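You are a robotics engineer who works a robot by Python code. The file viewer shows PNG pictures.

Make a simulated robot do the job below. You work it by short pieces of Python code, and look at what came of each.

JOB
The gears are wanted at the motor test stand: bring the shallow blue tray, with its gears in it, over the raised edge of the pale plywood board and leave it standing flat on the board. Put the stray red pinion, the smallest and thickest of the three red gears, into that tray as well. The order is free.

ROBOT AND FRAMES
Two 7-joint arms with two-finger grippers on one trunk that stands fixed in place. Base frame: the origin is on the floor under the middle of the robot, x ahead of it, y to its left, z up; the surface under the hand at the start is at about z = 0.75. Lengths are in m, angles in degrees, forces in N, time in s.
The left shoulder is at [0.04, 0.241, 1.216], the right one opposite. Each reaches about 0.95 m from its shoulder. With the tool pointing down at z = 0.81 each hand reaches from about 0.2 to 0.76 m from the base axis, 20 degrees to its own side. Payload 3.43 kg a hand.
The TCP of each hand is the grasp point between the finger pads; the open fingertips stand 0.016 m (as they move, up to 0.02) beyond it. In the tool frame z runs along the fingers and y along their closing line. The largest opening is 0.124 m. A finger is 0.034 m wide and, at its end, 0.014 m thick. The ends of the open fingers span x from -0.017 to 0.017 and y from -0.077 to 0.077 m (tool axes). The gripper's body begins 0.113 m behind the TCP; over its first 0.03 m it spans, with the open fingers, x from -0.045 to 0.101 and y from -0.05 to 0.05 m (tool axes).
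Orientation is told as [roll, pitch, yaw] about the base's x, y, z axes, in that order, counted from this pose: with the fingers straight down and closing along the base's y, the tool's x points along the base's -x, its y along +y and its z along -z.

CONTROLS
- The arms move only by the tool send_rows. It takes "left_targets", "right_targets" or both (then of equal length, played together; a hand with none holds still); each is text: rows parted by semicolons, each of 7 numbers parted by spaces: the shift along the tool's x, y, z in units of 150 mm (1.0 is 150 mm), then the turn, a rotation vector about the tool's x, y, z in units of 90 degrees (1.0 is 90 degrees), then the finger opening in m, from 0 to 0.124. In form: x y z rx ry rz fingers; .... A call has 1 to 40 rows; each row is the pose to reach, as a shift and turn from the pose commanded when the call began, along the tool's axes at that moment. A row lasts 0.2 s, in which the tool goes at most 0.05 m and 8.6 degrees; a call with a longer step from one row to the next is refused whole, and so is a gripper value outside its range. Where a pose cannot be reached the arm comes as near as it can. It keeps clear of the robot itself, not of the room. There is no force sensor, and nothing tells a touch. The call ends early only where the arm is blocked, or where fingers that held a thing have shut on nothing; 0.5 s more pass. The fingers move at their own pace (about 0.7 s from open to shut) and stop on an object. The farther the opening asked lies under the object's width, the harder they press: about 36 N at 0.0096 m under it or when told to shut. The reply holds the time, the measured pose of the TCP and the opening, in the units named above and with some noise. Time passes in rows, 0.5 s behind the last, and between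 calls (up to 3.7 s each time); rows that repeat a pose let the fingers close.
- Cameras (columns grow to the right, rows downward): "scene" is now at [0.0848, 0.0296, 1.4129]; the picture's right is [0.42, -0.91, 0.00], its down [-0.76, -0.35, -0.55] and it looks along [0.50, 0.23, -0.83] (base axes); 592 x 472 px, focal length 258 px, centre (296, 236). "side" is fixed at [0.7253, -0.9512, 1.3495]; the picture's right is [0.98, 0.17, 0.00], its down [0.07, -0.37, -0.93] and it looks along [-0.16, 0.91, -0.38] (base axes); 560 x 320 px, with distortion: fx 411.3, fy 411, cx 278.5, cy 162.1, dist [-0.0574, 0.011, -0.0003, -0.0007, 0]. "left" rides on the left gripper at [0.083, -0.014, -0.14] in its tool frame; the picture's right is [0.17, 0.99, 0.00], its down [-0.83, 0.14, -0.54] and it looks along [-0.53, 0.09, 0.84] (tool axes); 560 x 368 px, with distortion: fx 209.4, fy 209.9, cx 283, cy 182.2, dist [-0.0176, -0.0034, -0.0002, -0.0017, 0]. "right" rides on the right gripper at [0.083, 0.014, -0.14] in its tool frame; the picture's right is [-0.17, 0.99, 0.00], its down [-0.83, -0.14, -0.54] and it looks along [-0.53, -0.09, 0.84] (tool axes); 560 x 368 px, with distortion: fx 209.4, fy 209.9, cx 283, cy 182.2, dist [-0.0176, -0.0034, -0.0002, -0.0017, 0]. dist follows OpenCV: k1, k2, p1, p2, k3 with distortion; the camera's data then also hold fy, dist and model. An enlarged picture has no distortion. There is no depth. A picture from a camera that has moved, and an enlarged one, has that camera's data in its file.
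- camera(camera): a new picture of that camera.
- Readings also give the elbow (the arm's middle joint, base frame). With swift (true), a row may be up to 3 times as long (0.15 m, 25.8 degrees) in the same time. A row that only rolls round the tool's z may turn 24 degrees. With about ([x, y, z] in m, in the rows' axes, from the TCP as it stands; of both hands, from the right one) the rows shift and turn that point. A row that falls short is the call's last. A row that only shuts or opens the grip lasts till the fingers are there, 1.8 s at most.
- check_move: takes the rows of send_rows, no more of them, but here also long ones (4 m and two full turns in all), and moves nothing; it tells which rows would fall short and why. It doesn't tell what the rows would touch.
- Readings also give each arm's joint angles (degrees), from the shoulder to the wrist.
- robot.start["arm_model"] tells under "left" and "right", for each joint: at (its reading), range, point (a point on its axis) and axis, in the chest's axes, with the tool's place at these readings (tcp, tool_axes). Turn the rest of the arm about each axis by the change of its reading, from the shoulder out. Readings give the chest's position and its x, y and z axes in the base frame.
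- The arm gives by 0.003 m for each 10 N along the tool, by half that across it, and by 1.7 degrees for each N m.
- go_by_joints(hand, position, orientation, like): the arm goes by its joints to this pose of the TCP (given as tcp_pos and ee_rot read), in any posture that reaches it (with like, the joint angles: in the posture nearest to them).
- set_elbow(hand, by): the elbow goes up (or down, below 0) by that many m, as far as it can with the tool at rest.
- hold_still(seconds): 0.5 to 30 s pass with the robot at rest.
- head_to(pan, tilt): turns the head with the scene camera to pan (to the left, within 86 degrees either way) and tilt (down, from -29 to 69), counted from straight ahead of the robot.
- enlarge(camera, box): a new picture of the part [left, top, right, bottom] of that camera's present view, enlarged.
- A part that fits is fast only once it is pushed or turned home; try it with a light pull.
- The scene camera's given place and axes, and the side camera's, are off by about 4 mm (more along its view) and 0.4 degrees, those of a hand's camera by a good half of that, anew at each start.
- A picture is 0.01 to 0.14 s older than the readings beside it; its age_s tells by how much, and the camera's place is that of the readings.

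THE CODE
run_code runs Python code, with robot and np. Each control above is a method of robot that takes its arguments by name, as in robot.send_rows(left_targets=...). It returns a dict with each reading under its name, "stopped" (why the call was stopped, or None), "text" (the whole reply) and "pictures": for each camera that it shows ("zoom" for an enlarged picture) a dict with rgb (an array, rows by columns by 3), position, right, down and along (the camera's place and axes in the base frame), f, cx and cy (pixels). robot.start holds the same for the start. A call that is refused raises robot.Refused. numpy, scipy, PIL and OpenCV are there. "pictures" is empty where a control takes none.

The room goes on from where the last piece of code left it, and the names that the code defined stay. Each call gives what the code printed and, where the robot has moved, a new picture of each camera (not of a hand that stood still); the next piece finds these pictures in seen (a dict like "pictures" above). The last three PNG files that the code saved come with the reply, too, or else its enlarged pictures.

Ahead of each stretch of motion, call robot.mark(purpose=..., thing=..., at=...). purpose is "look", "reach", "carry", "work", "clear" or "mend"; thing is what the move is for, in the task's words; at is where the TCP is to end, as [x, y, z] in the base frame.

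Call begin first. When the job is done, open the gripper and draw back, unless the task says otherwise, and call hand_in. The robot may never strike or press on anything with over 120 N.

Request:
begin()

```text
The code runs in /workdir/runs/start0.
time: 0.0
left_tcp_pos: [0.4009, 0.2842, 1.0439]
left_ee_rot: [0.0, 0.0, 10.7]
left_opening: 0.1241
left_joint angles: [98.3, 65.3, -86.2, 126.6, -121.1, 119.6, -148.0]
left_elbow: [0.2171, 0.5612, 1.2419]
right_tcp_pos: [0.5201, -0.1506, 0.9822]
right_ee_rot: [-0.1, 0.0, 10.6]
right_opening: 0.124
right_joint angles: [88.1, 37.2, -85.7, 102.2, 126.9, -114.3, 92.2]
right_elbow: [0.3501, -0.4384, 1.2077]
chest position: [-0.0003, 0.0006, 1.2162]
chest axes: [[1.0, 0.0, 0.0], [0.0, 1.0, 0.0], [0.0, 0.0, 1.0]]
head pan, tilt: [24.6, 56.5]
at 0 s; pictures: scene, right, left, side
```

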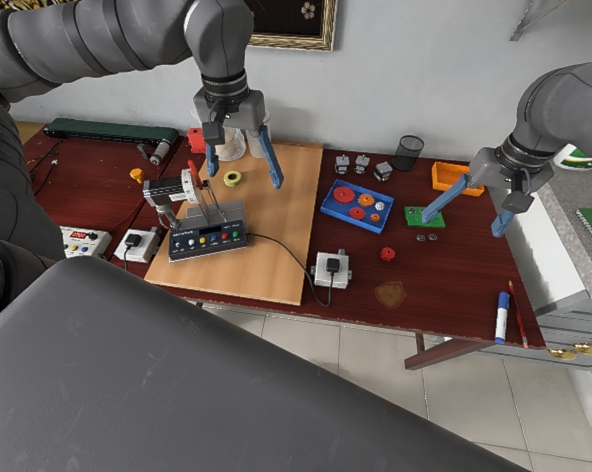

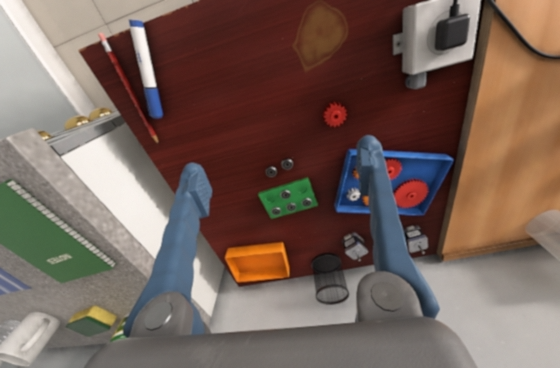

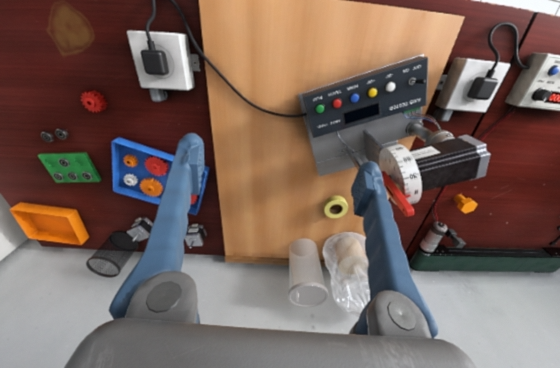

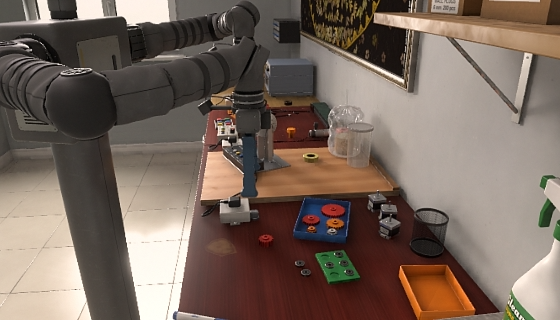

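```python
from PIL import Image
import cv2
print(robot.start.keys())
print(robot.start['arm_model'])
for k,p in robot.start['pictures'].items():
    print(k,{a:b for a,b in p.items() if a!='rgb'})
Z={}
def zoom(cam,box,name):
    r=robot.enlarge(camera=cam,box=box)
    p=r['pictures']['zoom']; Z[name]=p
    Image.fromarray(p['rgb']).save(name+'.png')
    print(name,p['rgb'].shape,{a:b for a,b in p.items() if a!='rgb'})
    return p
zoom('scene',[310,160,420,270],'s1')
zoom('side',[250,180,380,260],'d1')
zoom('scene',[130,110,350,320],'s2')
```

```text
dict_keys(['stopped', 'text', 'time', 'left_tcp_pos', 'left_ee_rot', 'left_opening', 'left_joint angles', 'left_elbow', 'right_tcp_pos', 'right_ee_rot', 'right_opening', 'right_joint angles', 'right_elbow', 'chest position', 'chest axes', 'head pan, tilt', 'pictures', 'arm_model'])
{'left': {'at': [98.26, 65.31, -86.23, 126.65, -121.12, 119.63, -148.0], 'range': [[-66.0, 170.0], [-23.0, 147.0], [-147.0, 147.0], [2.0, 144.0], [-164.0, 164.0], [-164.0, 164.0], [-172.0, 172.0]], 'point': [[0.04, 0.1683, 0.0], [0.04, 0.2412, 0.0], [0.0854, 0.3411, 0.0066], [0.2192, 0.561, 0.0281], [0.2956, 0.4827, 0.0461], [0.401, 0.2843, 0.0735], [0.4009, 0.2843, 0.0185]], 'axis': [[0.0, -1.0, 0.0], [-0.1437, 0.0, 0.9896], [-0.4134, -0.9086, -0.06], [0.2025, -0.0275, -0.9789], [-0.4655, 0.8767, -0.1209], [0.3152, 0.8068, 0.4997], [0.0002, 0.0005, 1.0]], 'slides': [False, False, False, False, False, False, False], 'tcp': [0.4009, 0.2842, -0.1715], 'tool_axes': [[-0.9827, -0.185, 0.0003], [-0.185, 0.9827, -0.0004], [-0.0002, -0.0005, -1.0]]}, 'right': {'at': [88.1, 37.17, -85.71, 102.22, 126.95, -114.33, 92.18], 'range': [[-66.0, 170.0], [-23.0, 147.0], [-147.0, 147.0], [2.0, 144.0], [-164.0, 164.0], [-164.0, 164.0], [-172.0, 172.0]], 'point':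 [[0.04, -0.1684, 0.0], [0.04, -0.2413, 0.0], [0.1275, -0.3076, -0.0029], [0.3506, -0.4377, -0.0079], [0.4239, -0.3546, -0.0021], [0.5195, -0.15, 0.0113], [0.5195, -0.15, -0.0437]], 'axis': [[0.0, -1.0, 0.0], [-0.0331, 0.0, -0.9995], [0.7964, -0.6042, -0.0264], [-0.0122, -0.0596, 0.9981], [0.4224, 0.9045, 0.0592], [0.8448, 0.1911, -0.4997], [0.0005, 0.0003, -1.0]], 'slides': [False, False, False, False, False, False, False], 'tcp': [0.5196, -0.1499, -0.2337], 'tool_axes': [[-0.9831, -0.1832, -0.0005], [-0.1832, 0.9831, 0.0002], [0.0005, 0.0003, -1.0]]}}
scene {'position': array([0.0848, 0.0296, 1.4129]), 'right': array([ 0.4159, -0.9094,  0.    ]), 'down': array([-0.7583, -0.3468, -0.552 ]), 'along': array([ 0.502 ,  0.2296, -0.8338]), 'f': 258.3, 'cx': 296.0, 'cy': 236.0, 'age_s': 0.05}
right {'position': array([ 0.4352, -0.1525,  1.1212]), 'right': array([-0.0177,  0.9998,  0.0012]), 'down': array([0.8421, 0.0143, 0.5391]), 'along': array([ 0.539 ,  0.0105, -0.8422]), 'f': 209.4, 'cx': 283.0, 'cy': 182.2, 'fy': 209.9, 'dist': array([-0.0176, -0.0034, -0.0002, -0.0017,  0.    ]), 'model': 'radial', 'age_s': 0.025}
left {'position': array([0.3228, 0.2555, 1.1836]), 'right': array([-3.464e-01,  9.381e-01,  9.000e-04]), 'down': array([0.79  , 0.2911, 0.5395]), 'along': array([ 0.5059,  0.1877, -0.8419]), 'f': 209.4, 'cx': 283.0, 'cy': 182.2, 'fy': 209.9, 'dist': array([-0.0176, -0.0034, -0.0002, -0.0017,  0.    ]), 'model': 'radial', 'age_s': 0.042}
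side {'position': array([ 0.7253, -0.9512,  1.3495]), 'right': array([0.9848, 0.1739, 0.    ]), 'down': array([ 0.0657, -0.3723, -0.9258]), 'along': array([-0.161 ,  0.9117, -0.378 ]), 'f': 411.3, 'cx': 278.5, 'cy': 162.1, 'fy': 411.0, 'dist': array([-0.0574,  0.011 , -0.0003, -0.0007,  0.    ]), 'model': 'radial', 'age_s': 0.032}
s1 (472, 592, 3) {'position': array([0.0848, 0.0296, 1.4129]), 'right': array([ 0.4159, -0.9094,  0.    ]), 'down': array([-0.7583, -0.3468, -0.552 ]), 'along': array([ 0.502 ,  0.2296, -0.8338]), 'f': 1108.4, 'cx': -0.1, 'cy': 326.1, 'age_s': 0.05}
d1 (318, 560, 3) {'position': array([ 0.7253, -0.9512,  1.3495]), 'right': array([0.9848, 0.1739, 0.    ]), 'down': array([ 0.0657, -0.3723, -0.9258]), 'along': array([-0.161 ,  0.9117, -0.378 ]), 'f': 1620.2, 'cx': 134.8, 'cy': -70.7, 'age_s': 0.032}
s2 (472, 592, 3) {'position': array([0.0848, 0.0296, 1.4129]), 'right': array([ 0.4159, -0.9094,  0.    ]), 'down': array([-0.7583, -0.3468, -0.552 ]), 'along': array([ 0.502 ,  0.2296, -0.8338]), 'f': 580.6, 'cx': 421.9, 'cy': 283.2, 'age_s': 0.05}
at 0 s; pictures: s1.png, d1.png, s2.png
```

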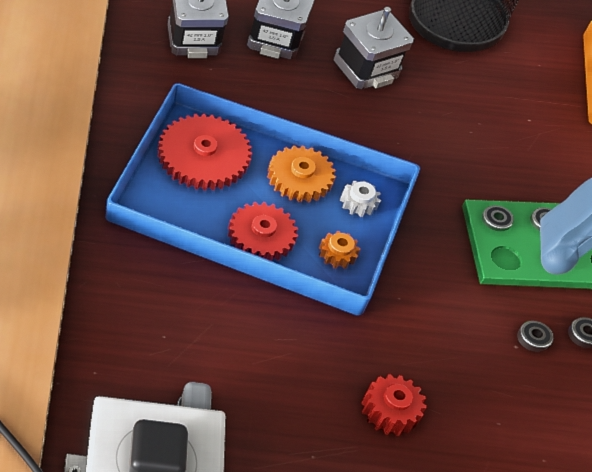

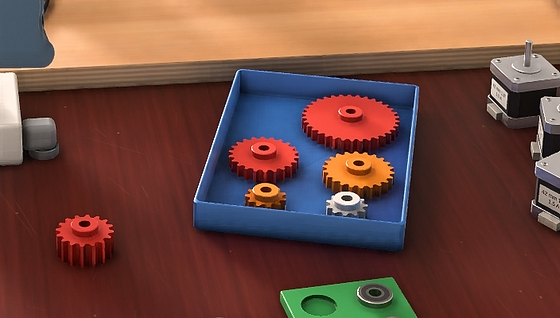

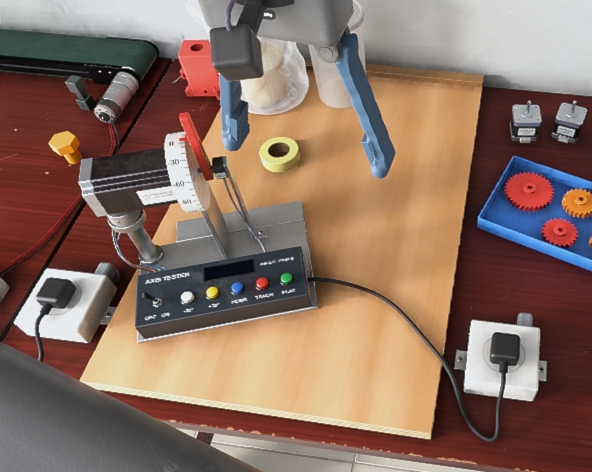

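```python
zoom('side',[190,130,410,240],'d2')
zoom('right',[300,85,470,230],'r1')
zoom('left',[70,70,300,280],'l1')
```

```text
d2 (318, 560, 3) {'position': array([ 0.7253, -0.9512,  1.3495]), 'right': array([0.9848, 0.1739, 0.    ]), 'down': array([ 0.0657, -0.3723, -0.9258]), 'along': array([-0.161 ,  0.9117, -0.378 ]), 'f': 1039.7, 'cx': 224.6, 'cy': 100.4, 'age_s': 0.032}
r1 (369, 560, 3) {'position': array([ 0.4352, -0.1525,  1.1212]), 'right': array([-0.0177,  0.9998,  0.0012]), 'down': array([0.8421, 0.0143, 0.5391]), 'along': array([ 0.539 ,  0.0105, -0.8422]), 'f': 521.3, 'cx': 19.3, 'cy': 247.5, 'age_s': 0.025}
l1 (369, 560, 3) {'position': array([0.3228, 0.2555, 1.1836]), 'right': array([-3.464e-01,  9.381e-01,  9.000e-04]), 'down': array([0.79  , 0.2911, 0.5395]), 'along': array([ 0.5059,  0.1877, -0.8419]), 'f': 359.2, 'cx': 452.5, 'cy': 197.2, 'age_s': 0.042}
at 0 s; pictures: d2.png, r1.png, l1.png
```

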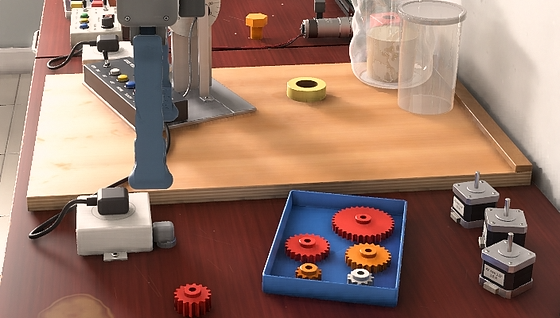

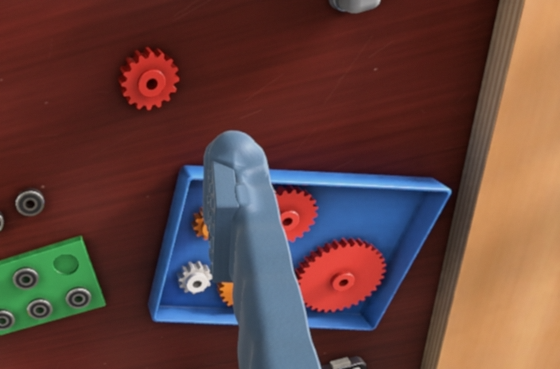

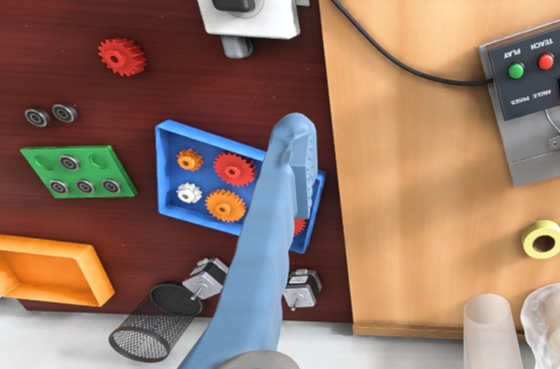

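```python
def ray(p,u,v):
    if 'dist' in p:
        K=np.array([[p['f'],0,p['cx']],[0,p['fy'],p['cy']],[0,0,1]])
        x,y=cv2.undistortPoints(np.array([[[u,v]]],float),K,np.array(p['dist']))[0,0]
    else: x,y=(u-p['cx'])/p['f'],(v-p['cy'])/p['f']
    d=x*np.array(p['right'])+y*np.array(p['down'])+np.array(p['along'])
    return np.array(p['position']),d/np.linalg.norm(d)
def tri(obs):
    A=np.zeros((3,3));b=np.zeros(3);R=[]
    for n,(u,v) in obs.items():
        o,d=ray(Z[n],u,v);M=np.eye(3)-np.outer(d,d);A+=M;b+=M@o;R.append((o,M))
    x=np.linalg.solve(A,b)
    return x.round(4),[round(np.linalg.norm(M@(x-o))*1000,1) for o,M in R]
def onz(p,u,v,z):
    if isinstance(p,str):p=Z[p]
    o,d=ray(p,u,v);return (o+d*(z-o[2])/d[2]).round(4)
def proj(p,x):
    if isinstance(p,str):p=Z[p]
    q=np.array(x)-p['position'];c=np.array([q@p['right'],q@p['down'],q@p['along']])
    if 'dist' in p:
        K=np.array([[p['f'],0,p['cx']],[0,p['fy'],p['cy']],[0,0,1]])
        return cv2.projectPoints(c[None],np.zeros(3),np.zeros(3),K,np.array(p['dist']))[0][0,0]
    return np.array([p['cx']+p['f']*c[0]/c[2],p['cy']+p['f']*c[1]/c[2]])
T={'A':dict(s1=(177,85),d1=(419,86),r1=(374,329),l1=(305,251)),
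'B':dict(s1=(419,166),d1=(405,224),r1=(152,320),l1=(160,211)),
'C':dict(s1=(363,303),d1=(193,203),r1=(183,166),l1=(156,125)),
'D':dict(s1=(107,203),d1=(239,70),r1=(451,190),l1=(324,173)),
'pin':dict(s1=(399,395),d1=(85,223),r1=(152,84),l1=(117,55)),
'bigred':dict(s1=(206,143),d1=(350,111),r1=(344,282)),
'midred':dict(s1=(264,223),d1=(264,148),r1=(289,221),l1=(232,171)),
'bigor':dict(s1=(304,165),d1=(358,163),l1=(224,208)),
'white':dict(s1=(363,190),d1=(346,197),r1=(197,284),l1=(186,194)),
'smor':dict(s1=(342,242),d1=(265,189),l1=(186,161)),
'Cbot':dict(s1=(360,316),d1=(194,228),l1=(170,120)),
'boardnear':dict(s2=(432,434),d2=(27,198)),
'tape':dict(s2=(279,149),d2=(306,84)),
'motor1':dict(s2=(529,104),d2=(477,174)),
'boardfar':dict(s2=(483,76),d2=(531,165),l1=(354,335)),
}
P={}
for k,o in T.items():
    P[k],e=tri(o);print(k,P[k],e)
for a,b in ['AB','BC','CD','DA']:
    d=P[b]-P[a];print(a,b,np.linalg.norm(d),np.degrees(np.arctan2(d[1],d[0])))
```

```text
A [0.7455 0.1727 0.7675] [np.float64(2.1), np.float64(3.0), np.float64(1.9), np.float64(3.2)]
B [ 0.7385 -0.0277  0.7691] [np.float64(3.2), np.float64(3.6), np.float64(3.4), np.float64(3.3)]
C [ 0.597  -0.0234  0.7672] [np.float64(5.2), np.float64(4.4), np.float64(8.9), np.float64(3.4)]
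D [0.605  0.1779 0.7663] [np.float64(3.8), np.float64(4.0), np.float64(0.6), np.float64(7.5)]
pin [ 0.5309 -0.0602  0.7683] [np.float64(2.6), np.float64(3.9), np.float64(1.8), np.float64(4.7)]
bigred [0.6972 0.1314 0.7644] [np.float64(2.3), np.float64(1.0), np.float64(3.2)]
midred [0.6375 0.0642 0.7659] [np.float64(3.4), np.float64(2.4), np.float64(2.8), np.float64(3.1)]
bigor [0.7059 0.0542 0.766 ] [np.float64(2.4), np.float64(1.4), np.float64(3.5)]
white [0.6991 0.0052 0.7661] [np.float64(3.6), np.float64(2.7), np.float64(2.5), np.float64(3.7)]
smor [0.6443 0.0073 0.7666] [np.float64(2.5), np.float64(2.0), np.float64(4.0)]
Cbot [ 0.6005 -0.0215  0.7487] [np.float64(0.9), np.float64(1.2), np.float64(1.9)]
boardnear [0.2933 0.1124 0.7629] [np.float64(0.9), np.float64(0.9)]
tape [0.5941 0.5027 0.7841] [np.float64(2.2), np.float64(2.2)]
motor1 [0.8266 0.1837 0.8071] [np.float64(0.3), np.float64(0.3)]
boardfar [0.9002 0.2845 0.7774] [np.float64(2.4), np.float64(0.6), np.float64(2.1)]
A B 0.2005286014512643 -92.00053622048897
B C 0.14157807033576922 178.25939183972727
C D 0.20146091432334956 87.72416716432815
D A 0.14060131578331697 -2.1195880969931533
at 0 s; pictures: none, as the robot has not moved
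```

```python
zoom('side',[250,205,343,258],'d3')
zoom('left',[290,40,510,240],'l2')
zoom('side',[200,90,340,190],'d4')
```

```text
d3 (318, 560, 3) {'position': array([ 0.7253, -0.9512,  1.3495]), 'right': array([0.9848, 0.1739, 0.    ]), 'down': array([ 0.0657, -0.3723, -0.9258]), 'along': array([-0.161 ,  0.9117, -0.378 ]), 'f': 2448.2, 'cx': 171.9, 'cy': -255.8, 'age_s': 0.032}
l2 (369, 560, 3) {'position': array([0.3228, 0.2555, 1.1836]), 'right': array([-3.464e-01,  9.381e-01,  9.000e-04]), 'down': array([0.79  , 0.2911, 0.5395]), 'along': array([ 0.5059,  0.1877, -0.8419]), 'f': 370.8, 'cx': 62.3, 'cy': 263.2, 'age_s': 0.042}
d4 (318, 560, 3) {'position': array([ 0.7253, -0.9512,  1.3495]), 'right': array([0.9848, 0.1739, 0.    ]), 'down': array([ 0.0657, -0.3723, -0.9258]), 'along': array([-0.161 ,  0.9117, -0.378 ]), 'f': 1303.5, 'cx': 306.9, 'cy': 229.4, 'age_s': 0.032}
at 0 s; pictures: d3.png, l2.png, d4.png
```

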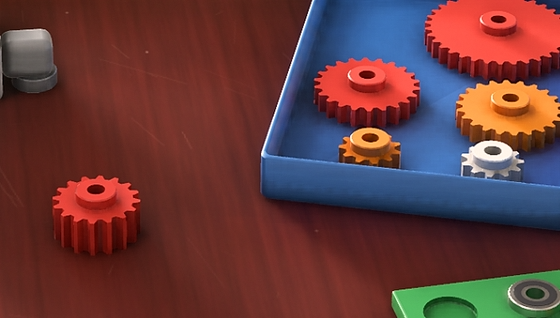

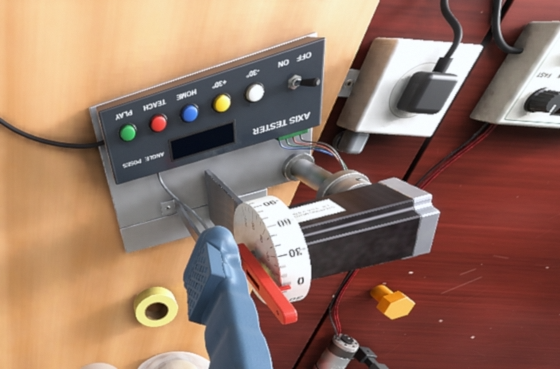

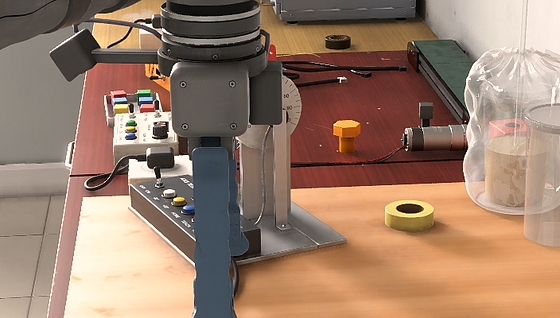

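```python
from scipy.optimize import least_squares
from scipy.spatial.transform import Rotation as Rot
T['C']=dict(s1=(363,305),d3=(262,154),r1=(183,166),l1=(156,125))
T['Cbot']=dict(s1=(360,316),d3=(263,197),l1=(170,120))
T['pin']=dict(s1=(399,395),d3=(95.5,189),r1=(152,84),l1=(114,54))
T['green']=dict(s2=(286,278),l2=(128,132),l1=(515,71))
T['yellow']=dict(s2=(212,292),l2=(223,103),d4=(181,199))
T['whiteb']=dict(s2=(187,297),l2=(256,92),d4=(168,192))
T['plate']=dict(s2=(302,202),l2=(126,251),d4=(346,239))
T['redtip']=dict(s2=(184,116),l2=(290,320),d4=(272,45))
T['tape']=dict(s2=(279,150),d4=(409,208),l2=(156,311))
T['bolt']=dict(s2=(63,142),d4=(347,123),l2=(397,306))
camof={'s':0,'d':1,'r':2,'l':3}
keys=list(T)
X0=np.array([tri(T[k])[0] for k in keys])
def adj(p,c):
    R=Rot.from_rotvec(c[3:]).as_matrix();q=dict(p)
    q['position']=p['position']+c[:3]
    for a in('right','down','along'):q[a]=R@p[a]
    return q
def res(x):
    C=x[:24].reshape(4,6);X=x[24:].reshape(-1,3);r=[]
    for i,k in enumerate(keys):
        for n,uv in T[k].items(): r+=list((proj(adj(Z[n],C[camof[n[0]]]),X[i])-uv)/1.0)
    for j in range(4):
        s=1 if j<2 else .6
        r+=list(C[j,:3]/(.003*s))+list(C[j,3:]/np.radians(.3*s))
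    return np.array(r)
sol=least_squares(res,np.r_[np.zeros(24),X0.ravel()],loss='soft_l1',x_scale=.001)
C=sol.x[:24].reshape(4,6);X=sol.x[24:].reshape(-1,3)
print(np.c_[C[:,:3]*1000,np.degrees(C[:,3:])].round(2), np.abs(sol.fun).max(),sol.fun.std())
for k,x in zip(keys,X):P[k]=x;print(k,x.round(4))
ZA={n:adj(p,C[camof[n[0]]]) for n,p in Z.items()}
def topview(p,z,x0,x1,y0,y1,s,name):
    H=int((x1-x0)*s);W=int((y1-y0)*s)
    ii,jj=np.mgrid[:H,:W];pts=np.stack([x1-ii/s,y1-jj/s,np.full(ii.shape,z)],-1)-p['position']
    a=pts@p['right']/(pts@p['along']);b=pts@p['down']/(pts@p['along'])
    if 'dist' in p:
        k1,k2,p1,p2,k3=p['dist'];r2=a*a+b*b;k=1+k1*r2+k2*r2*r2
        a,b=a*k+2*p1*a*b+p2*(r2+2*a*a),b*k+p1*(r2+2*b*b)+2*p2*a*b
    im=cv2.remap(p['rgb'],(p['cx']+p['f']*a).astype('f4'),(p['cy']+p.get('fy',p['f'])*b).astype('f4'),cv2.INTER_CUBIC)
    g=.05
    for x in np.arange(np.ceil(x0/g)*g,x1,g):
        for y in np.arange(np.ceil(y0/g)*g,y1,g): cv2.circle(im,(int((y1-y)*s),int((x1-x)*s)),1,(0,255,0),-1)
        cv2.putText(im,'%.2f'%x,(0,int((x1-x)*s)),0,.35,(0,255,255))
    for y in np.arange(np.ceil(y0/g)*g,y1,g): cv2.putText(im,'%.2f'%y,(int((y1-y)*s)-10,10),0,.35,(0,255,255))
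    Image.fromarray(im).save(name+'.png');return im
topview(ZA['s2'],.767,.27,.95,.05,.7,1100,'top');
topview(ZA['s1'],.762,.48,.8,-.1,.26,2200,'top2');
```

```text
[[ 0.99 -1.14 -3.16 -0.11  0.12 -0.11]
 [-1.6  -1.56  0.26 -0.05  0.34 -0.02]
 [ 0.53  0.79  0.15 -0.06 -0.05  0.07]
 [-0.34  0.16  0.57  0.08 -0.02  0.05]] 9.449135948100434 1.3107575262570987
A [0.7427 0.1709 0.7682]
B [ 0.7362 -0.0284  0.7692]
C [ 0.596  -0.0225  0.7693]
D [0.6041 0.1761 0.7678]
pin [ 0.5295 -0.0617  0.7695]
bigred [0.6932 0.1278 0.766 ]
midred [0.6352 0.0632 0.7661]
bigor [0.7029 0.0523 0.7658]
white [0.6969 0.0043 0.7664]
smor [0.6417 0.006  0.7663]
Cbot [ 0.5977 -0.0232  0.7481]
boardnear [0.2902 0.1083 0.7663]
tape [0.5895 0.4945 0.786 ]
motor1 [0.8218 0.1791 0.8064]
boardfar [0.8962 0.2819 0.7755]
green [0.3825 0.3469 0.8109]
yellow [0.3279 0.4205 0.8085]
whiteb [0.3085 0.4435 0.8083]
plate [0.5242 0.4187 0.772 ]
redtip [0.4311 0.4684 0.9846]
bolt [0.4679 0.8038 0.7868]
at 0 s; pictures: top.png, top2.png
```

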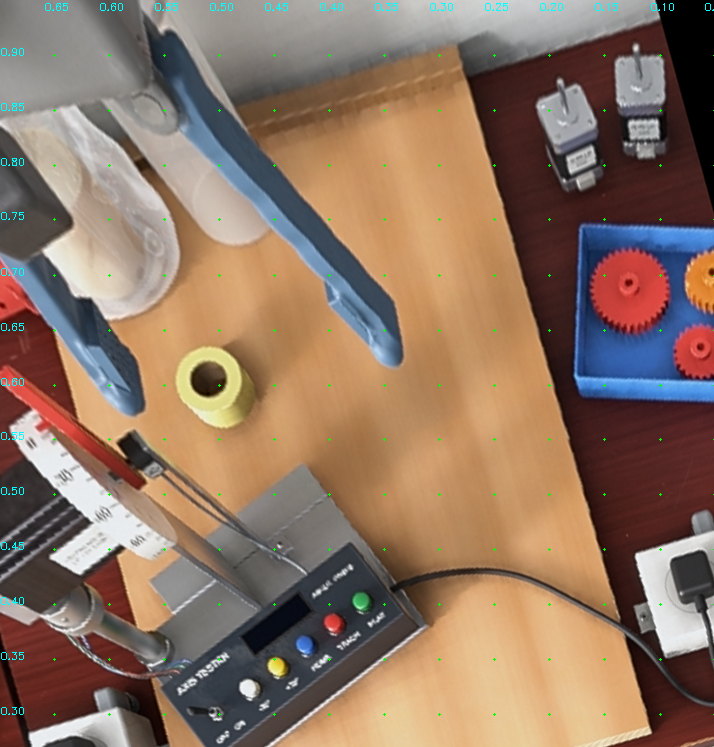

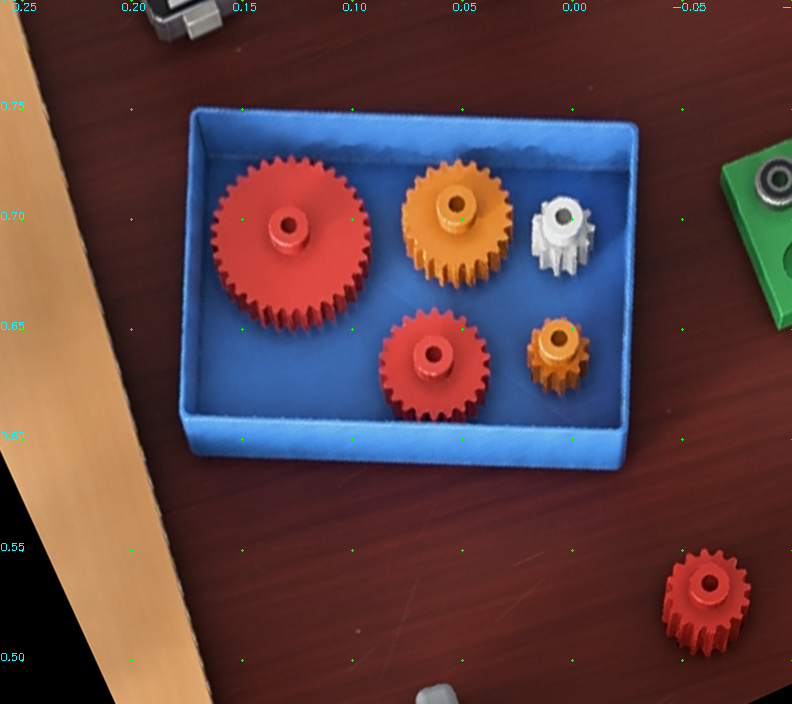

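```python
R0=np.diag([-1.,1,-1])
def RM(e): return Rot.from_euler('xyz',e,degrees=True).as_matrix()@R0
cmd={h:dict(p=np.array(robot.start[h+'_tcp_pos']),R=RM(robot.start[h+'_ee_rot']),g=.124) for h in('left','right')}
last=robot.start
def path(h,wps,e=None,g=None,n=None,v=.04,w=7.5,rspan=(0,1),gspan=(0,1)):
    """smooth Bezier path through control points wps, eased"""
    c=cmd[h];cp=np.array([c['p']]+[np.array(x,float) for x in wps])
    from math import comb
    t=np.linspace(0,1,400);m=len(cp)-1
    B=sum(comb(m,i)*(t**i*(1-t)**(m-i))[:,None]*cp[i] for i in range(m+1))
    L=np.r_[0,np.cumsum(np.linalg.norm(np.diff(B,axis=0),axis=1))]+t*1e-9
    R1=c['R'] if e is None else (RM(e) if np.ndim(e)==1 else e)
    rv=Rot.from_matrix(c['R'].T@R1).as_rotvec();g=c['g'] if g is None else g
    if n is None:n=int(max(2,np.ceil(1.4*L[-1]/v),np.ceil(1.4*np.degrees(np.linalg.norm(rv))/w/(rspan[1]-rspan[0]))))
    out=[]
    for i in range(1,n+1):
        u=i/n;s=.25*u+.75*(3*u*u-2*u**3)
        p=np.array([np.interp(s*L[-1],L,B[:,k]) for k in range(3)])
        sr=np.clip((s-rspan[0])/(rspan[1]-rspan[0]),0,1);sg=np.clip((s-gspan[0])/(gspan[1]-gspan[0]),0,1)
        out.append((p,c['R']@Rot.from_rotvec(rv*sr).as_matrix(),c['g']+(g-c['g'])*sg))
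    return out
def txt(h,poses):
    c=cmd[h]
    return '; '.join(' '.join('%.5f'%x for x in [*(c['R'].T@(p-c['p'])/.15),*(Rot.from_matrix(c['R'].T@R).as_rotvec()/(np.pi/2)),g]) for p,R,g in poses)
def send(**k):
    global last
    last=robot.send_rows(**{h+'_targets':txt(h,p) for h,p in k.items()})
    for h,p in k.items(): cmd[h]=dict(p=p[-1][0],R=p[-1][1],g=p[-1][2])
    print(last['text']);return last
def check(**k): print(robot.check_move(**{h+'_targets':txt(h,p) for h,p in k.items()})['text'])
tgt=[.602,.108,.822]
pl=path('left',[[.52,.2,1.0],[.602,.108,.92],tgt],e=[0,0,87.9],g=.02)
check(left=pl)
robot.mark(purpose='reach',thing='shallow blue tray',at=tgt)
send(left=pl);
```

```text
every row is in reach
time: 3.9
left_tcp_pos: [0.6025, 0.1078, 0.8222]
left_ee_rot: [-0.2, 0.0, 87.9]
left_opening: 0.0193
left_joint angles: [70.1, 21.8, -81.4, 74.3, -140.7, 103.8, -73.0]
left_elbow: [0.3722, 0.3508, 1.1011]
right_tcp_pos: [0.52, -0.1506, 0.9822]
right_ee_rot: [-0.1, 0.0, 10.6]
right_opening: 0.124
right_joint angles: [88.1, 37.2, -85.7, 102.2, 126.9, -114.3, 92.2]
right_elbow: [0.3501, -0.4384, 1.2077]
left joints allow a turn about the tool's z of: [110.0, -260.0]
chest position: [-0.0003, 0.0006, 1.2162]
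chest axes: [[1.0, 0.0, 0.0], [0.0, 1.0, 0.0], [0.0, 0.0, 1.0]]
head pan, tilt: [24.6, 56.5]
at 4 s; pictures: scene, left, side
```

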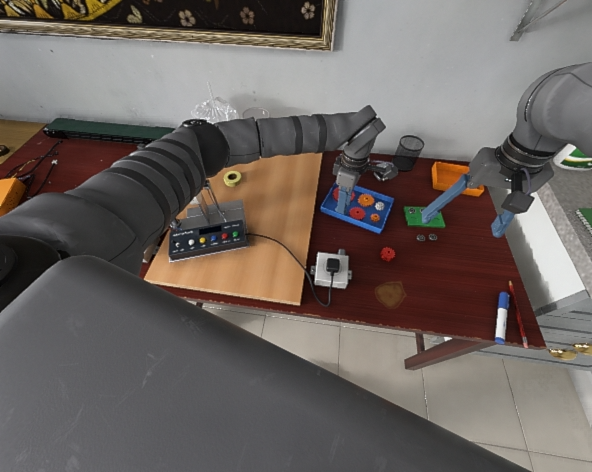

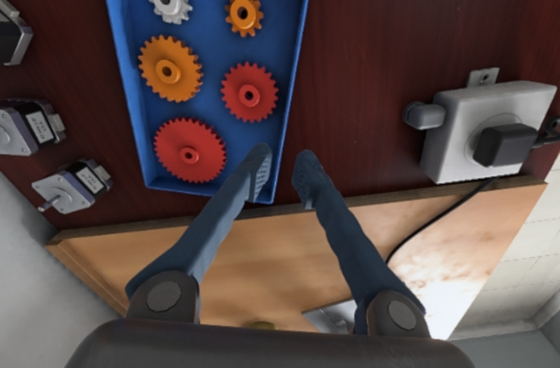

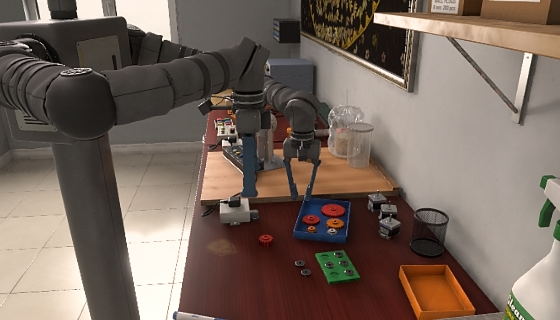

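```python
Z['L0']=seen['left']
p=zoom('left',[130,0,340,215],'L1')
zoom('left',[220,120,340,220],'L2')
zoom('side',[265,175,365,245],'d5')
for k in ['A','D','midred','bigred','bigor','smor']: print(k,proj('L1',P[k]).round(1))
for s in(-1,1):
    x=cmd['left']['p']+cmd['left']['R']@[0,s*.01,.02]
    print(proj('L2',x),proj(adj(Z['d5'],C[1]),x))
```

```text
L1 (369, 560, 3) {'position': array([0.612 , 0.0246, 0.9618]), 'right': array([-0.9919, -0.1272, -0.0026]), 'down': array([-0.1085,  0.8344,  0.5403]), 'along': array([-0.0666,  0.5362, -0.8414]), 'f': 351.5, 'cx': 362.5, 'cy': 313.5, 'age_s': 0.032}
L2 (369, 560, 3) {'position': array([0.612 , 0.0246, 0.9618]), 'right': array([-0.9919, -0.1272, -0.0026]), 'down': array([-0.1085,  0.8344,  0.5403]), 'along': array([-0.0666,  0.5362, -0.8414]), 'f': 771.6, 'cx': 290.7, 'cy': 229.5, 'age_s': 0.032}
d5 (318, 560, 3) {'position': array([ 0.7253, -0.9512,  1.3495]), 'right': array([0.9848, 0.1739, 0.    ]), 'down': array([ 0.0657, -0.3723, -0.9258]), 'along': array([-0.161 ,  0.9117, -0.378 ]), 'f': 1857.5, 'cx': 114.1, 'cy': -58.6, 'age_s': 0.022}
A [139.2 318.4]
D [346.8 345.7]
midred [310. 168.]
bigred [210.  266.9]
bigor [174. 126.]
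smor [301.3  26.9]
[246.98635707 155.96940746] [234.63727954 104.57932823]
[331.65661763 168.54176595] [203.8574831  101.75551805]
at 4 s; pictures: L1.png, L2.png, d5.png
```

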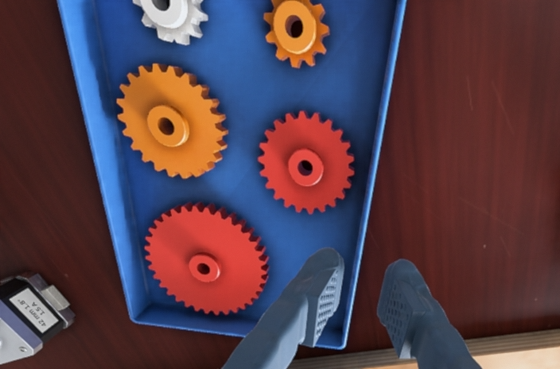

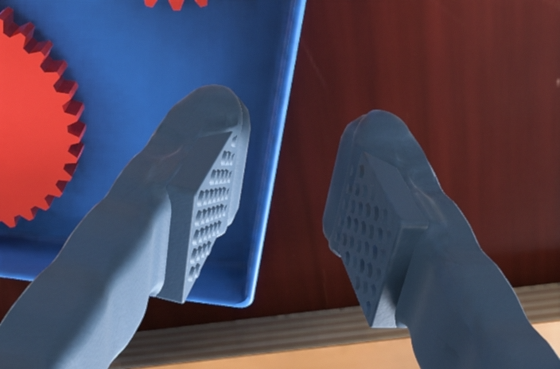

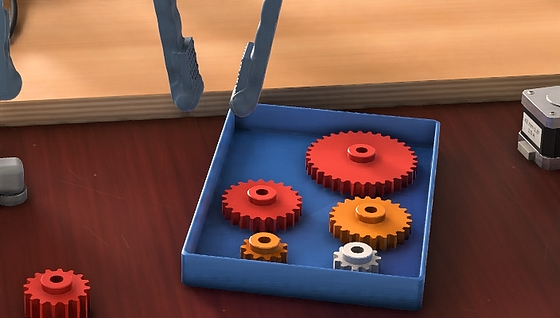

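```python
for k,uv in dict(A=(131,321),D=(344,348),midred=(305,167),bigred=(203,268),bigor=(166,126),smor=(294,26)).items(): T[k]['L1']=uv
T['D'].pop('l1',None); T.pop('redtip',None);T.pop('boardfar',None)
camof.update(L=3,R=2)
def adj(p,c):
    M=np.array([p['right'],p['down'],p['along']]).T
    M2=M@Rot.from_rotvec(c[3:]).as_matrix();q=dict(p)
    q['position']=p['position']+M@c[:3]
    q['right'],q['down'],q['along']=M2.T
    return q
def BA():
    global keys,C,ZA
    keys=list(T);X0=np.array([tri(T[k])[0] for k in keys])
    sol=least_squares(res,np.r_[np.zeros(24),X0.ravel()],loss='soft_l1',x_scale=.001)
    C=sol.x[:24].reshape(4,6);X=sol.x[24:].reshape(-1,3)
    print(np.c_[C[:,:3]*1000,np.degrees(C[:,3:])].round(2), np.abs(sol.fun).max(),sol.fun.std())
    for k,x in zip(keys,X):P[k]=x;print(k,x.round(4))
    ZA={n:adj(p,C[camof[n[0]]]) for n,p in Z.items()}
BA()
for uv in [(402,0),(344,346)]: print(onz(ZA['L1'],*uv,.769))
for uv in [(301,0),(249,300)]: print(onz(ZA['L2'],*uv,.769))
for s in(-1,1):
    x=last['left_tcp_pos']+cmd['left']['R']@[0,s*.01,.02]
    print(proj(ZA['L2'],x),proj(ZA['d5'],x))
topview(ZA['L0'],.761,.55,.78,-.01,.22,3000,'top2');
```

```text
[[ 1.41  0.85  5.23  0.04  0.11  0.06]
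 [-0.97 -0.58  0.23  0.07 -0.08  0.14]
 [ 1.86  2.06 -0.35 -0.19  0.06 -0.01]
 [ 0.88  0.    0.28 -0.37  0.01 -0.01]] 9.278534675351949 1.267687583343638
A [0.7444 0.1721 0.7716]
B [ 0.7377 -0.0268  0.7717]
C [ 0.5977 -0.0207  0.7713]
D [0.6054 0.1767 0.7713]
pin [ 0.5313 -0.0599  0.7713]
bigred [0.6949 0.129  0.7689]
midred [0.6367 0.0642 0.7685]
bigor [0.7044 0.0537 0.7685]
white [0.6984 0.0058 0.7689]
smor [0.6433 0.0076 0.7686]
Cbot [ 0.5995 -0.0216  0.7502]
boardnear [0.2926 0.1093 0.768 ]
tape [0.5907 0.494  0.7894]
motor1 [0.8228 0.1801 0.8096]
green [0.3845 0.3472 0.8132]
yellow [0.3301 0.4201 0.8111]
whiteb [0.3109 0.4429 0.8109]
plate [0.5257 0.4186 0.775 ]
bolt [0.4695 0.8008 0.7905]
[ 0.5991 -0.0064  0.769 ]
[0.6049 0.1775 0.769 ]
[0.6018 0.081  0.769 ]
[0.6053 0.1772 0.769 ]
[240.8260635  150.15592134] [232.73940064 108.59490567]
[325.87884482 162.81413421] [201.92187567 105.65793439]
at 4 s; pictures: top2.png
```

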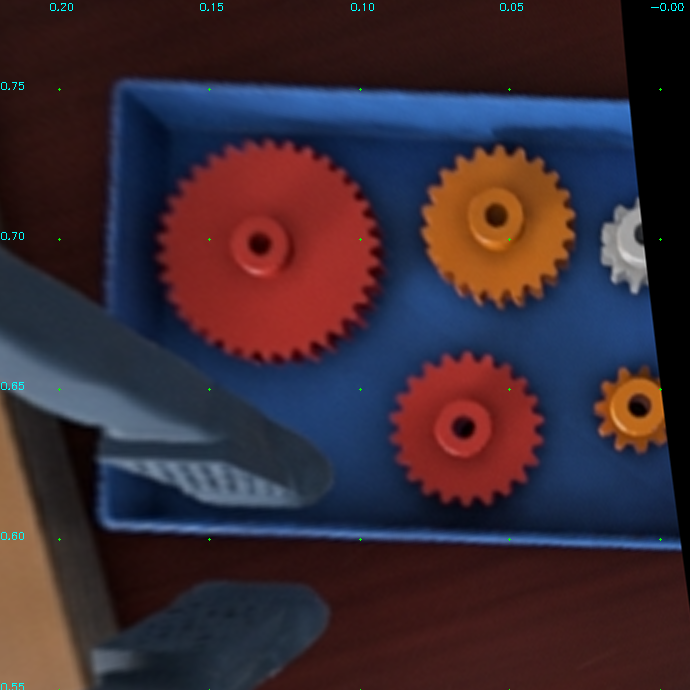

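```python
tgt=[.603,.107,.775]
robot.mark(purpose='reach',thing='shallow blue tray',at=tgt)
send(left=path('left',[tgt],g=.015,n=5,gspan=(0,.5)))
zoom('left',[220,100,340,210],'L3')
zoom('side',[265,185,365,255],'d6')
zoom('scene',[310,165,410,245],'s3');
```

```text
time: 5.4
left_tcp_pos: [0.6023, 0.1066, 0.775]
left_ee_rot: [-0.1, 0.0, 87.9]
left_opening: 0.0153
left_joint angles: [66.2, 19.9, -81.9, 69.5, -141.1, 98.6, -72.9]
left_elbow: [0.3679, 0.336, 1.0787]
right_tcp_pos: [0.5201, -0.1506, 0.9822]
right_ee_rot: [-0.1, 0.0, 10.6]
right_opening: 0.124
right_joint angles: [88.1, 37.2, -85.7, 102.2, 126.9, -114.3, 92.2]
right_elbow: [0.3501, -0.4384, 1.2077]
left joints allow a turn about the tool's z of: [110.0, -250.0]
chest position: [-0.0003, 0.0006, 1.2162]
chest axes: [[1.0, 0.0, 0.0], [0.0, 1.0, 0.0], [0.0, 0.0, 1.0]]
head pan, tilt: [24.6, 56.5]
L3 (369, 560, 3) {'position': array([0.6121, 0.0238, 0.9136]), 'right': array([-0.9917, -0.1287, -0.0015]), 'down': array([-0.1089,  0.8338,  0.5412]), 'along': array([-0.0684,  0.5368, -0.841 ]), 'f': 701.3, 'cx': 289.6, 'cy': 275.8, 'age_s': 0.045}
d6 (318, 560, 3) {'position': array([ 0.7253, -0.9512,  1.3495]), 'right': array([0.9848, 0.1739, 0.    ]), 'down': array([ 0.0657, -0.3723, -0.9258]), 'along': array([-0.161 ,  0.9117, -0.378 ]), 'f': 1853.0, 'cx': 114.4, 'cy': -103.4, 'age_s': 0.035}
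s3 (472, 592, 3) {'position': array([0.0848, 0.0296, 1.4129]), 'right': array([ 0.4159, -0.9094,  0.    ]), 'down': array([-0.7583, -0.3468, -0.552 ]), 'along': array([ 0.502 ,  0.2296, -0.8338]), 'f': 1524.1, 'cx': -81.6, 'cy': 418.9, 'age_s': 0.019}
at 5 s; pictures: scene, left, side, L3.png, d6.png, s3.png
```

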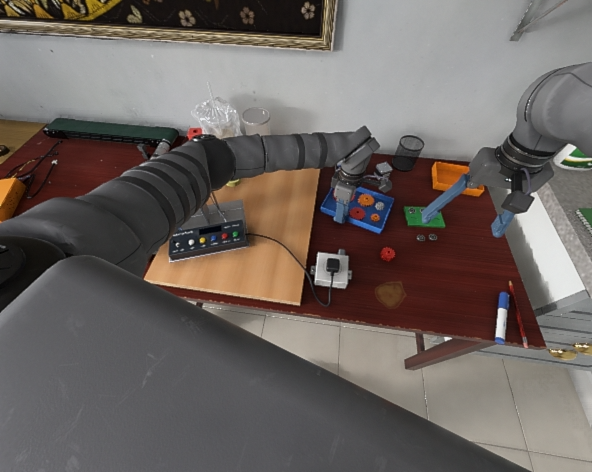

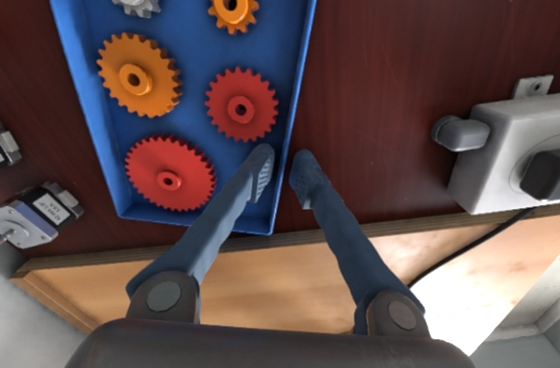

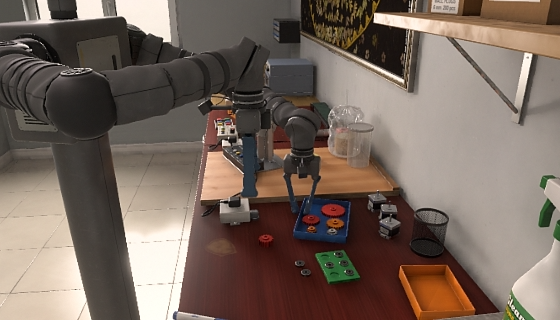

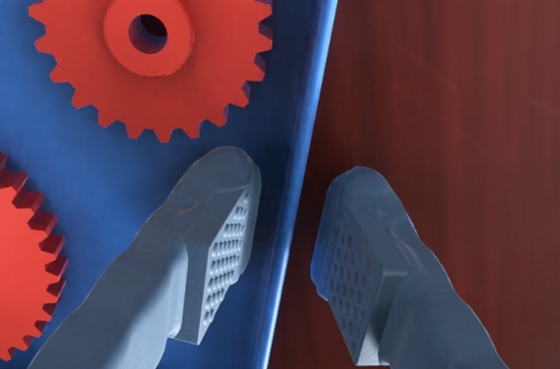

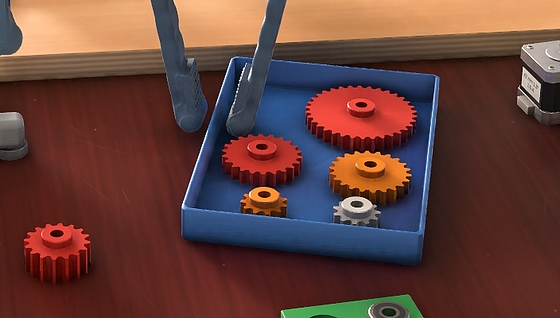

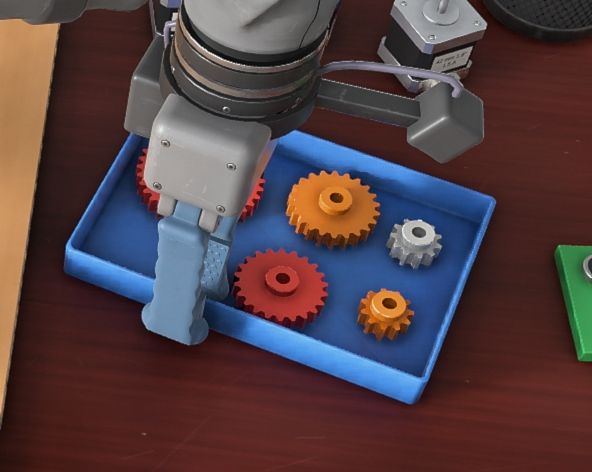

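```python
Z['Lg']=seen['left']
def grip(h,g):
    c=cmd[h];return send(**{h:[(c['p'],c['R'],g)]})
grip('left',0)
Z['Lc']=robot.camera(camera='left')['pictures']['left']
tgt=[.603,.107,.82]
robot.mark(purpose='carry',thing='shallow blue tray with its gears',at=tgt)
send(left=path('left',[tgt],n=6))
zoom('side',[265,175,365,245],'d7')
zoom('scene',[310,155,410,235],'s4');
```

```text
time: 6.1
left_tcp_pos: [0.6023, 0.1066, 0.7746]
left_ee_rot: [-0.1, 0.1, 87.9]
left_opening: 0.0029
left_joint angles: [66.2, 19.9, -81.9, 69.5, -141.1, 98.5, -72.9]
left_elbow: [0.3667, 0.3373, 1.073]
right_tcp_pos: [0.5201, -0.1506, 0.9822]
right_ee_rot: [-0.1, 0.0, 10.6]
right_opening: 0.124
right_joint angles: [88.1, 37.2, -85.7, 102.2, 126.9, -114.3, 92.2]
right_elbow: [0.3501, -0.4384, 1.2077]
left joints allow a turn about the tool's z of: [110.0, -250.0]
chest position: [-0.0003, 0.0006, 1.2162]
chest axes: [[1.0, 0.0, 0.0], [0.0, 1.0, 0.0], [0.0, 0.0, 1.0]]
head pan, tilt: [24.6, 56.5]
time: 7.8
left_tcp_pos: [0.6019, 0.1076, 0.8194]
left_ee_rot: [-0.1, 0.0, 87.9]
left_opening: 0.0029
left_joint angles: [69.8, 21.5, -81.1, 73.7, -140.9, 103.9, -73.4]
left_elbow: [0.3706, 0.3478, 1.0986]
right_tcp_pos: [0.52, -0.1506, 0.9822]
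right_ee_rot: [-0.1, 0.0, 10.6]
right_opening: 0.124
right_joint angles: [88.1, 37.2, -85.7, 102.2, 127.0, -114.3, 92.2]
right_elbow: [0.3501, -0.4384, 1.2077]
left joints allow a turn about the tool's z of: [110.0, -260.0]
chest position: [-0.0003, 0.0006, 1.2162]
chest axes: [[1.0, 0.0, 0.0], [0.0, 1.0, 0.0], [0.0, 0.0, 1.0]]
head pan, tilt: [24.6, 56.5]
d7 (318, 560, 3) {'position': array([ 0.7253, -0.9512,  1.3495]), 'right': array([0.9848, 0.1739, 0.    ]), 'down': array([ 0.0657, -0.3723, -0.9258]), 'along': array([-0.161 ,  0.9117, -0.378 ]), 'f': 1857.5, 'cx': 114.1, 'cy': -58.6, 'age_s': 0.039}
s4 (472, 592, 3) {'position': array([0.0848, 0.0296, 1.4129]), 'right': array([ 0.4159, -0.9094,  0.    ]), 'down': array([-0.7583, -0.3468, -0.552 ]), 'along': array([ 0.502 ,  0.2296, -0.8338]), 'f': 1524.1, 'cx': -81.6, 'cy': 477.9, 'age_s': 0.023}
at 8 s; pictures: scene, left, side, d7.png, s4.png
```

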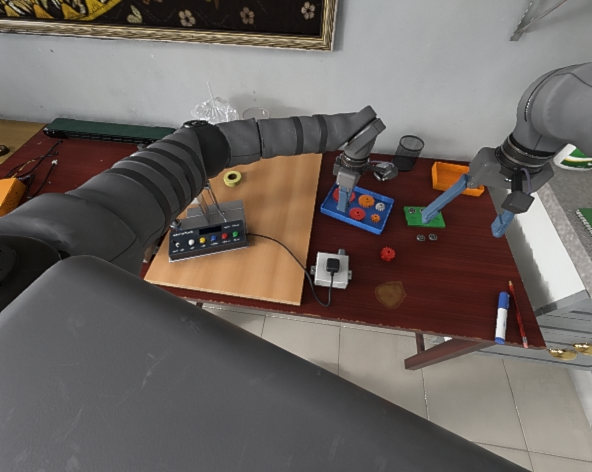

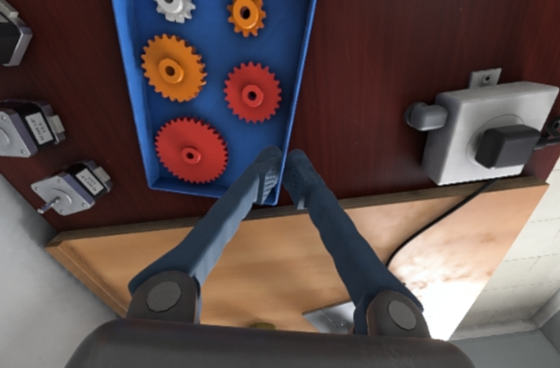

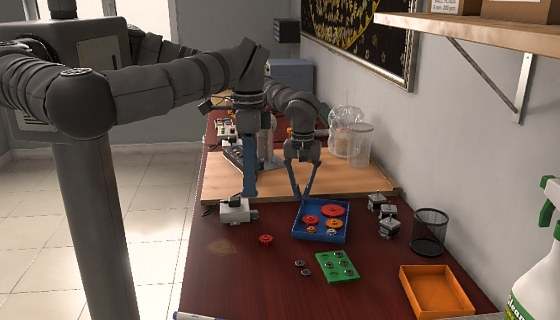

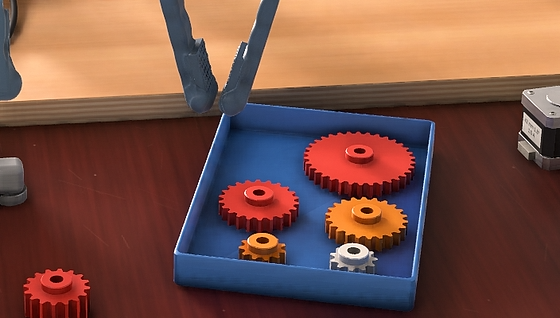

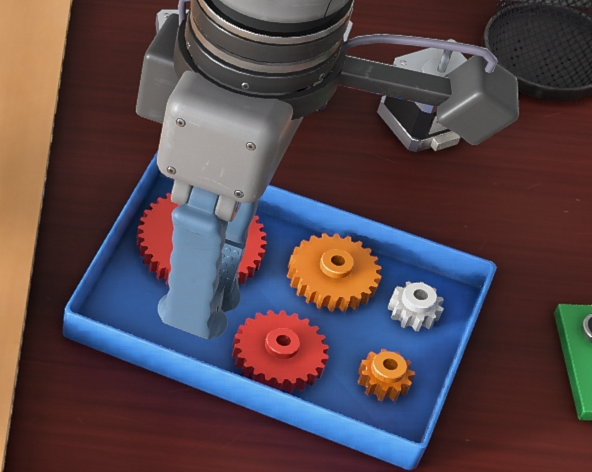

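```python
Z['L4']=seen['left']
a=np.hstack([Z[k]['rgb'][90:250,200:350] for k in('Lg','Lc','L4')])
Image.fromarray(cv2.resize(a,None,fx=3,fy=3,interpolation=cv2.INTER_CUBIC)).save('cmp.png')
zoom('left',[245,135,325,215],'L5')
zoom('side',[275,170,335,215],'d8');
print(last['stopped']); print(robot.camera(camera='left')['text'])
```

```text
L5 (369, 560, 3) {'position': array([0.614 , 0.0241, 0.9602]), 'right': array([-0.9919, -0.1268, -0.0014]), 'down': array([-0.1075,  0.8348,  0.54  ]), 'along': array([-0.0673,  0.5358, -0.8416]), 'f': 966.2, 'cx': 270.4, 'cy': 217.7, 'age_s': 0.049}
d8 (318, 560, 3) {'position': array([ 0.7253, -0.9512,  1.3495]), 'right': array([0.9848, 0.1739, 0.    ]), 'down': array([ 0.0657, -0.3723, -0.9258]), 'along': array([-0.161 ,  0.9117, -0.378 ]), 'f': 2897.4, 'cx': 92.5, 'cy': -55.5, 'age_s': 0.039}
None
taken
at 8 s; pictures: cmp.png, L5.png, d8.png
```

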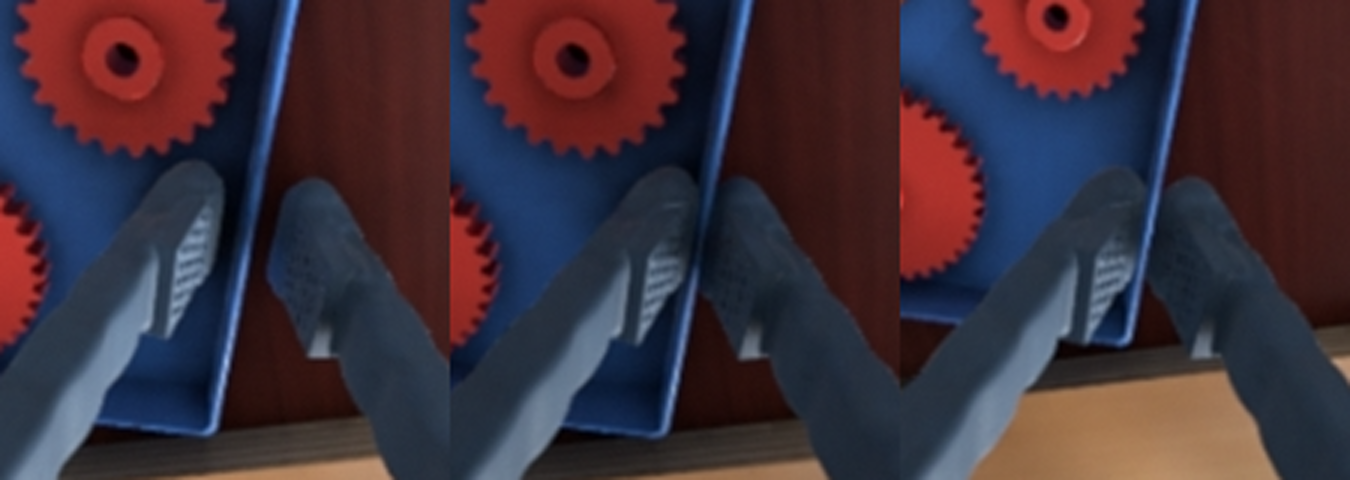

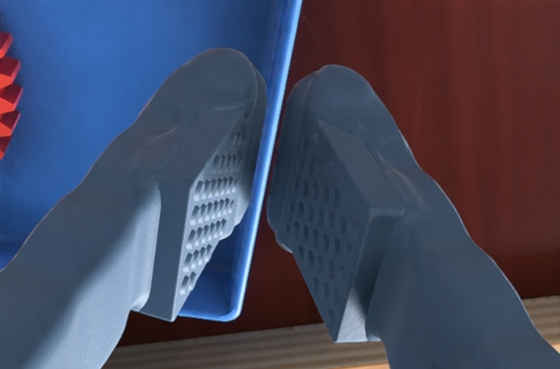

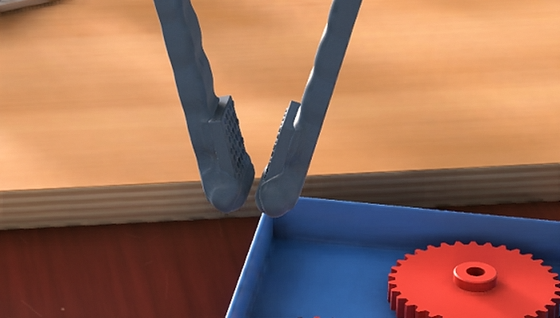

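```python
zoom('left',[110,0,340,215],'L6')
ZA={n:adj(p,C[camof[n[0]]]) for n,p in Z.items()}
# finger tips in side picture, on planes y=const
def ony(p,u,v,y):
    o,d=ray(p,u,v);return (o+d*(y-o[1])/d[1]).round(4)
print('tip ends',ony(ZA['d8'],226,213,.092),ony(ZA['d8'],277,218,.092))
print('contact',ony(ZA['d8'],250,192,.092),ony(ZA['d8'],259,196,.092))
print('tips at grasp',ony(ZA['d6'],189,132,.092),ony(ZA['d6'],238,136,.092))
print('C top/bottom',ony(ZA['d6'],181,207,-.021),ony(ZA['d6'],182,239,-.021))
for k,uv in dict(A=(436,122),B=(418,279),C=(174,251),D=(226,102)).items(): print(k,onz(ZA['d7'],*uv,.7715))
for k,uv in dict(A=(440,121),B=(425,279),C=(181,252),D=(231,102)).items(): print(k,'before',onz(ZA['d5'],*uv,.7715))
zoom('left',[280,20,330,70],'L7');
```

```text
L6 (369, 560, 3) {'position': array([0.614 , 0.0241, 0.9602]), 'right': array([-0.9919, -0.1268, -0.0014]), 'down': array([-0.1075,  0.8348,  0.54  ]), 'along': array([-0.0673,  0.5358, -0.8416]), 'f': 350.1, 'cx': 380.0, 'cy': 313.5, 'age_s': 0.049}
tip ends [0.5932 0.092  0.8049] [0.614  0.092  0.8045]
contact [0.6028 0.092  0.8153] [0.6065 0.092  0.8138]
tips at grasp [0.5868 0.092  0.7582] [0.6186 0.092  0.7583]
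C top/bottom [ 0.5976 -0.021   0.7719] [ 0.5985 -0.021   0.7501]
A [0.7419 0.1705 0.7715]
B [ 0.7349 -0.0255  0.7715]
C [ 0.5933 -0.0194  0.7715]
D [0.6005 0.1758 0.7715]
A before [0.7445 0.1724 0.7715]
B before [ 0.7389 -0.0248  0.7715]
C before [ 0.5975 -0.0198  0.7715]
D before [0.6039 0.1764 0.7715]
L7 (369, 560, 3) {'position': array([0.614 , 0.0241, 0.9602]), 'right': array([-0.9919, -0.1268, -0.0014]), 'down': array([-0.1075,  0.8348,  0.54  ]), 'along': array([-0.0673,  0.5358, -0.8416]), 'f': 1499.4, 'cx': 118.9, 'cy': 1174.6, 'age_s': 0.049}
at 8 s; pictures: L6.png, L7.png
```

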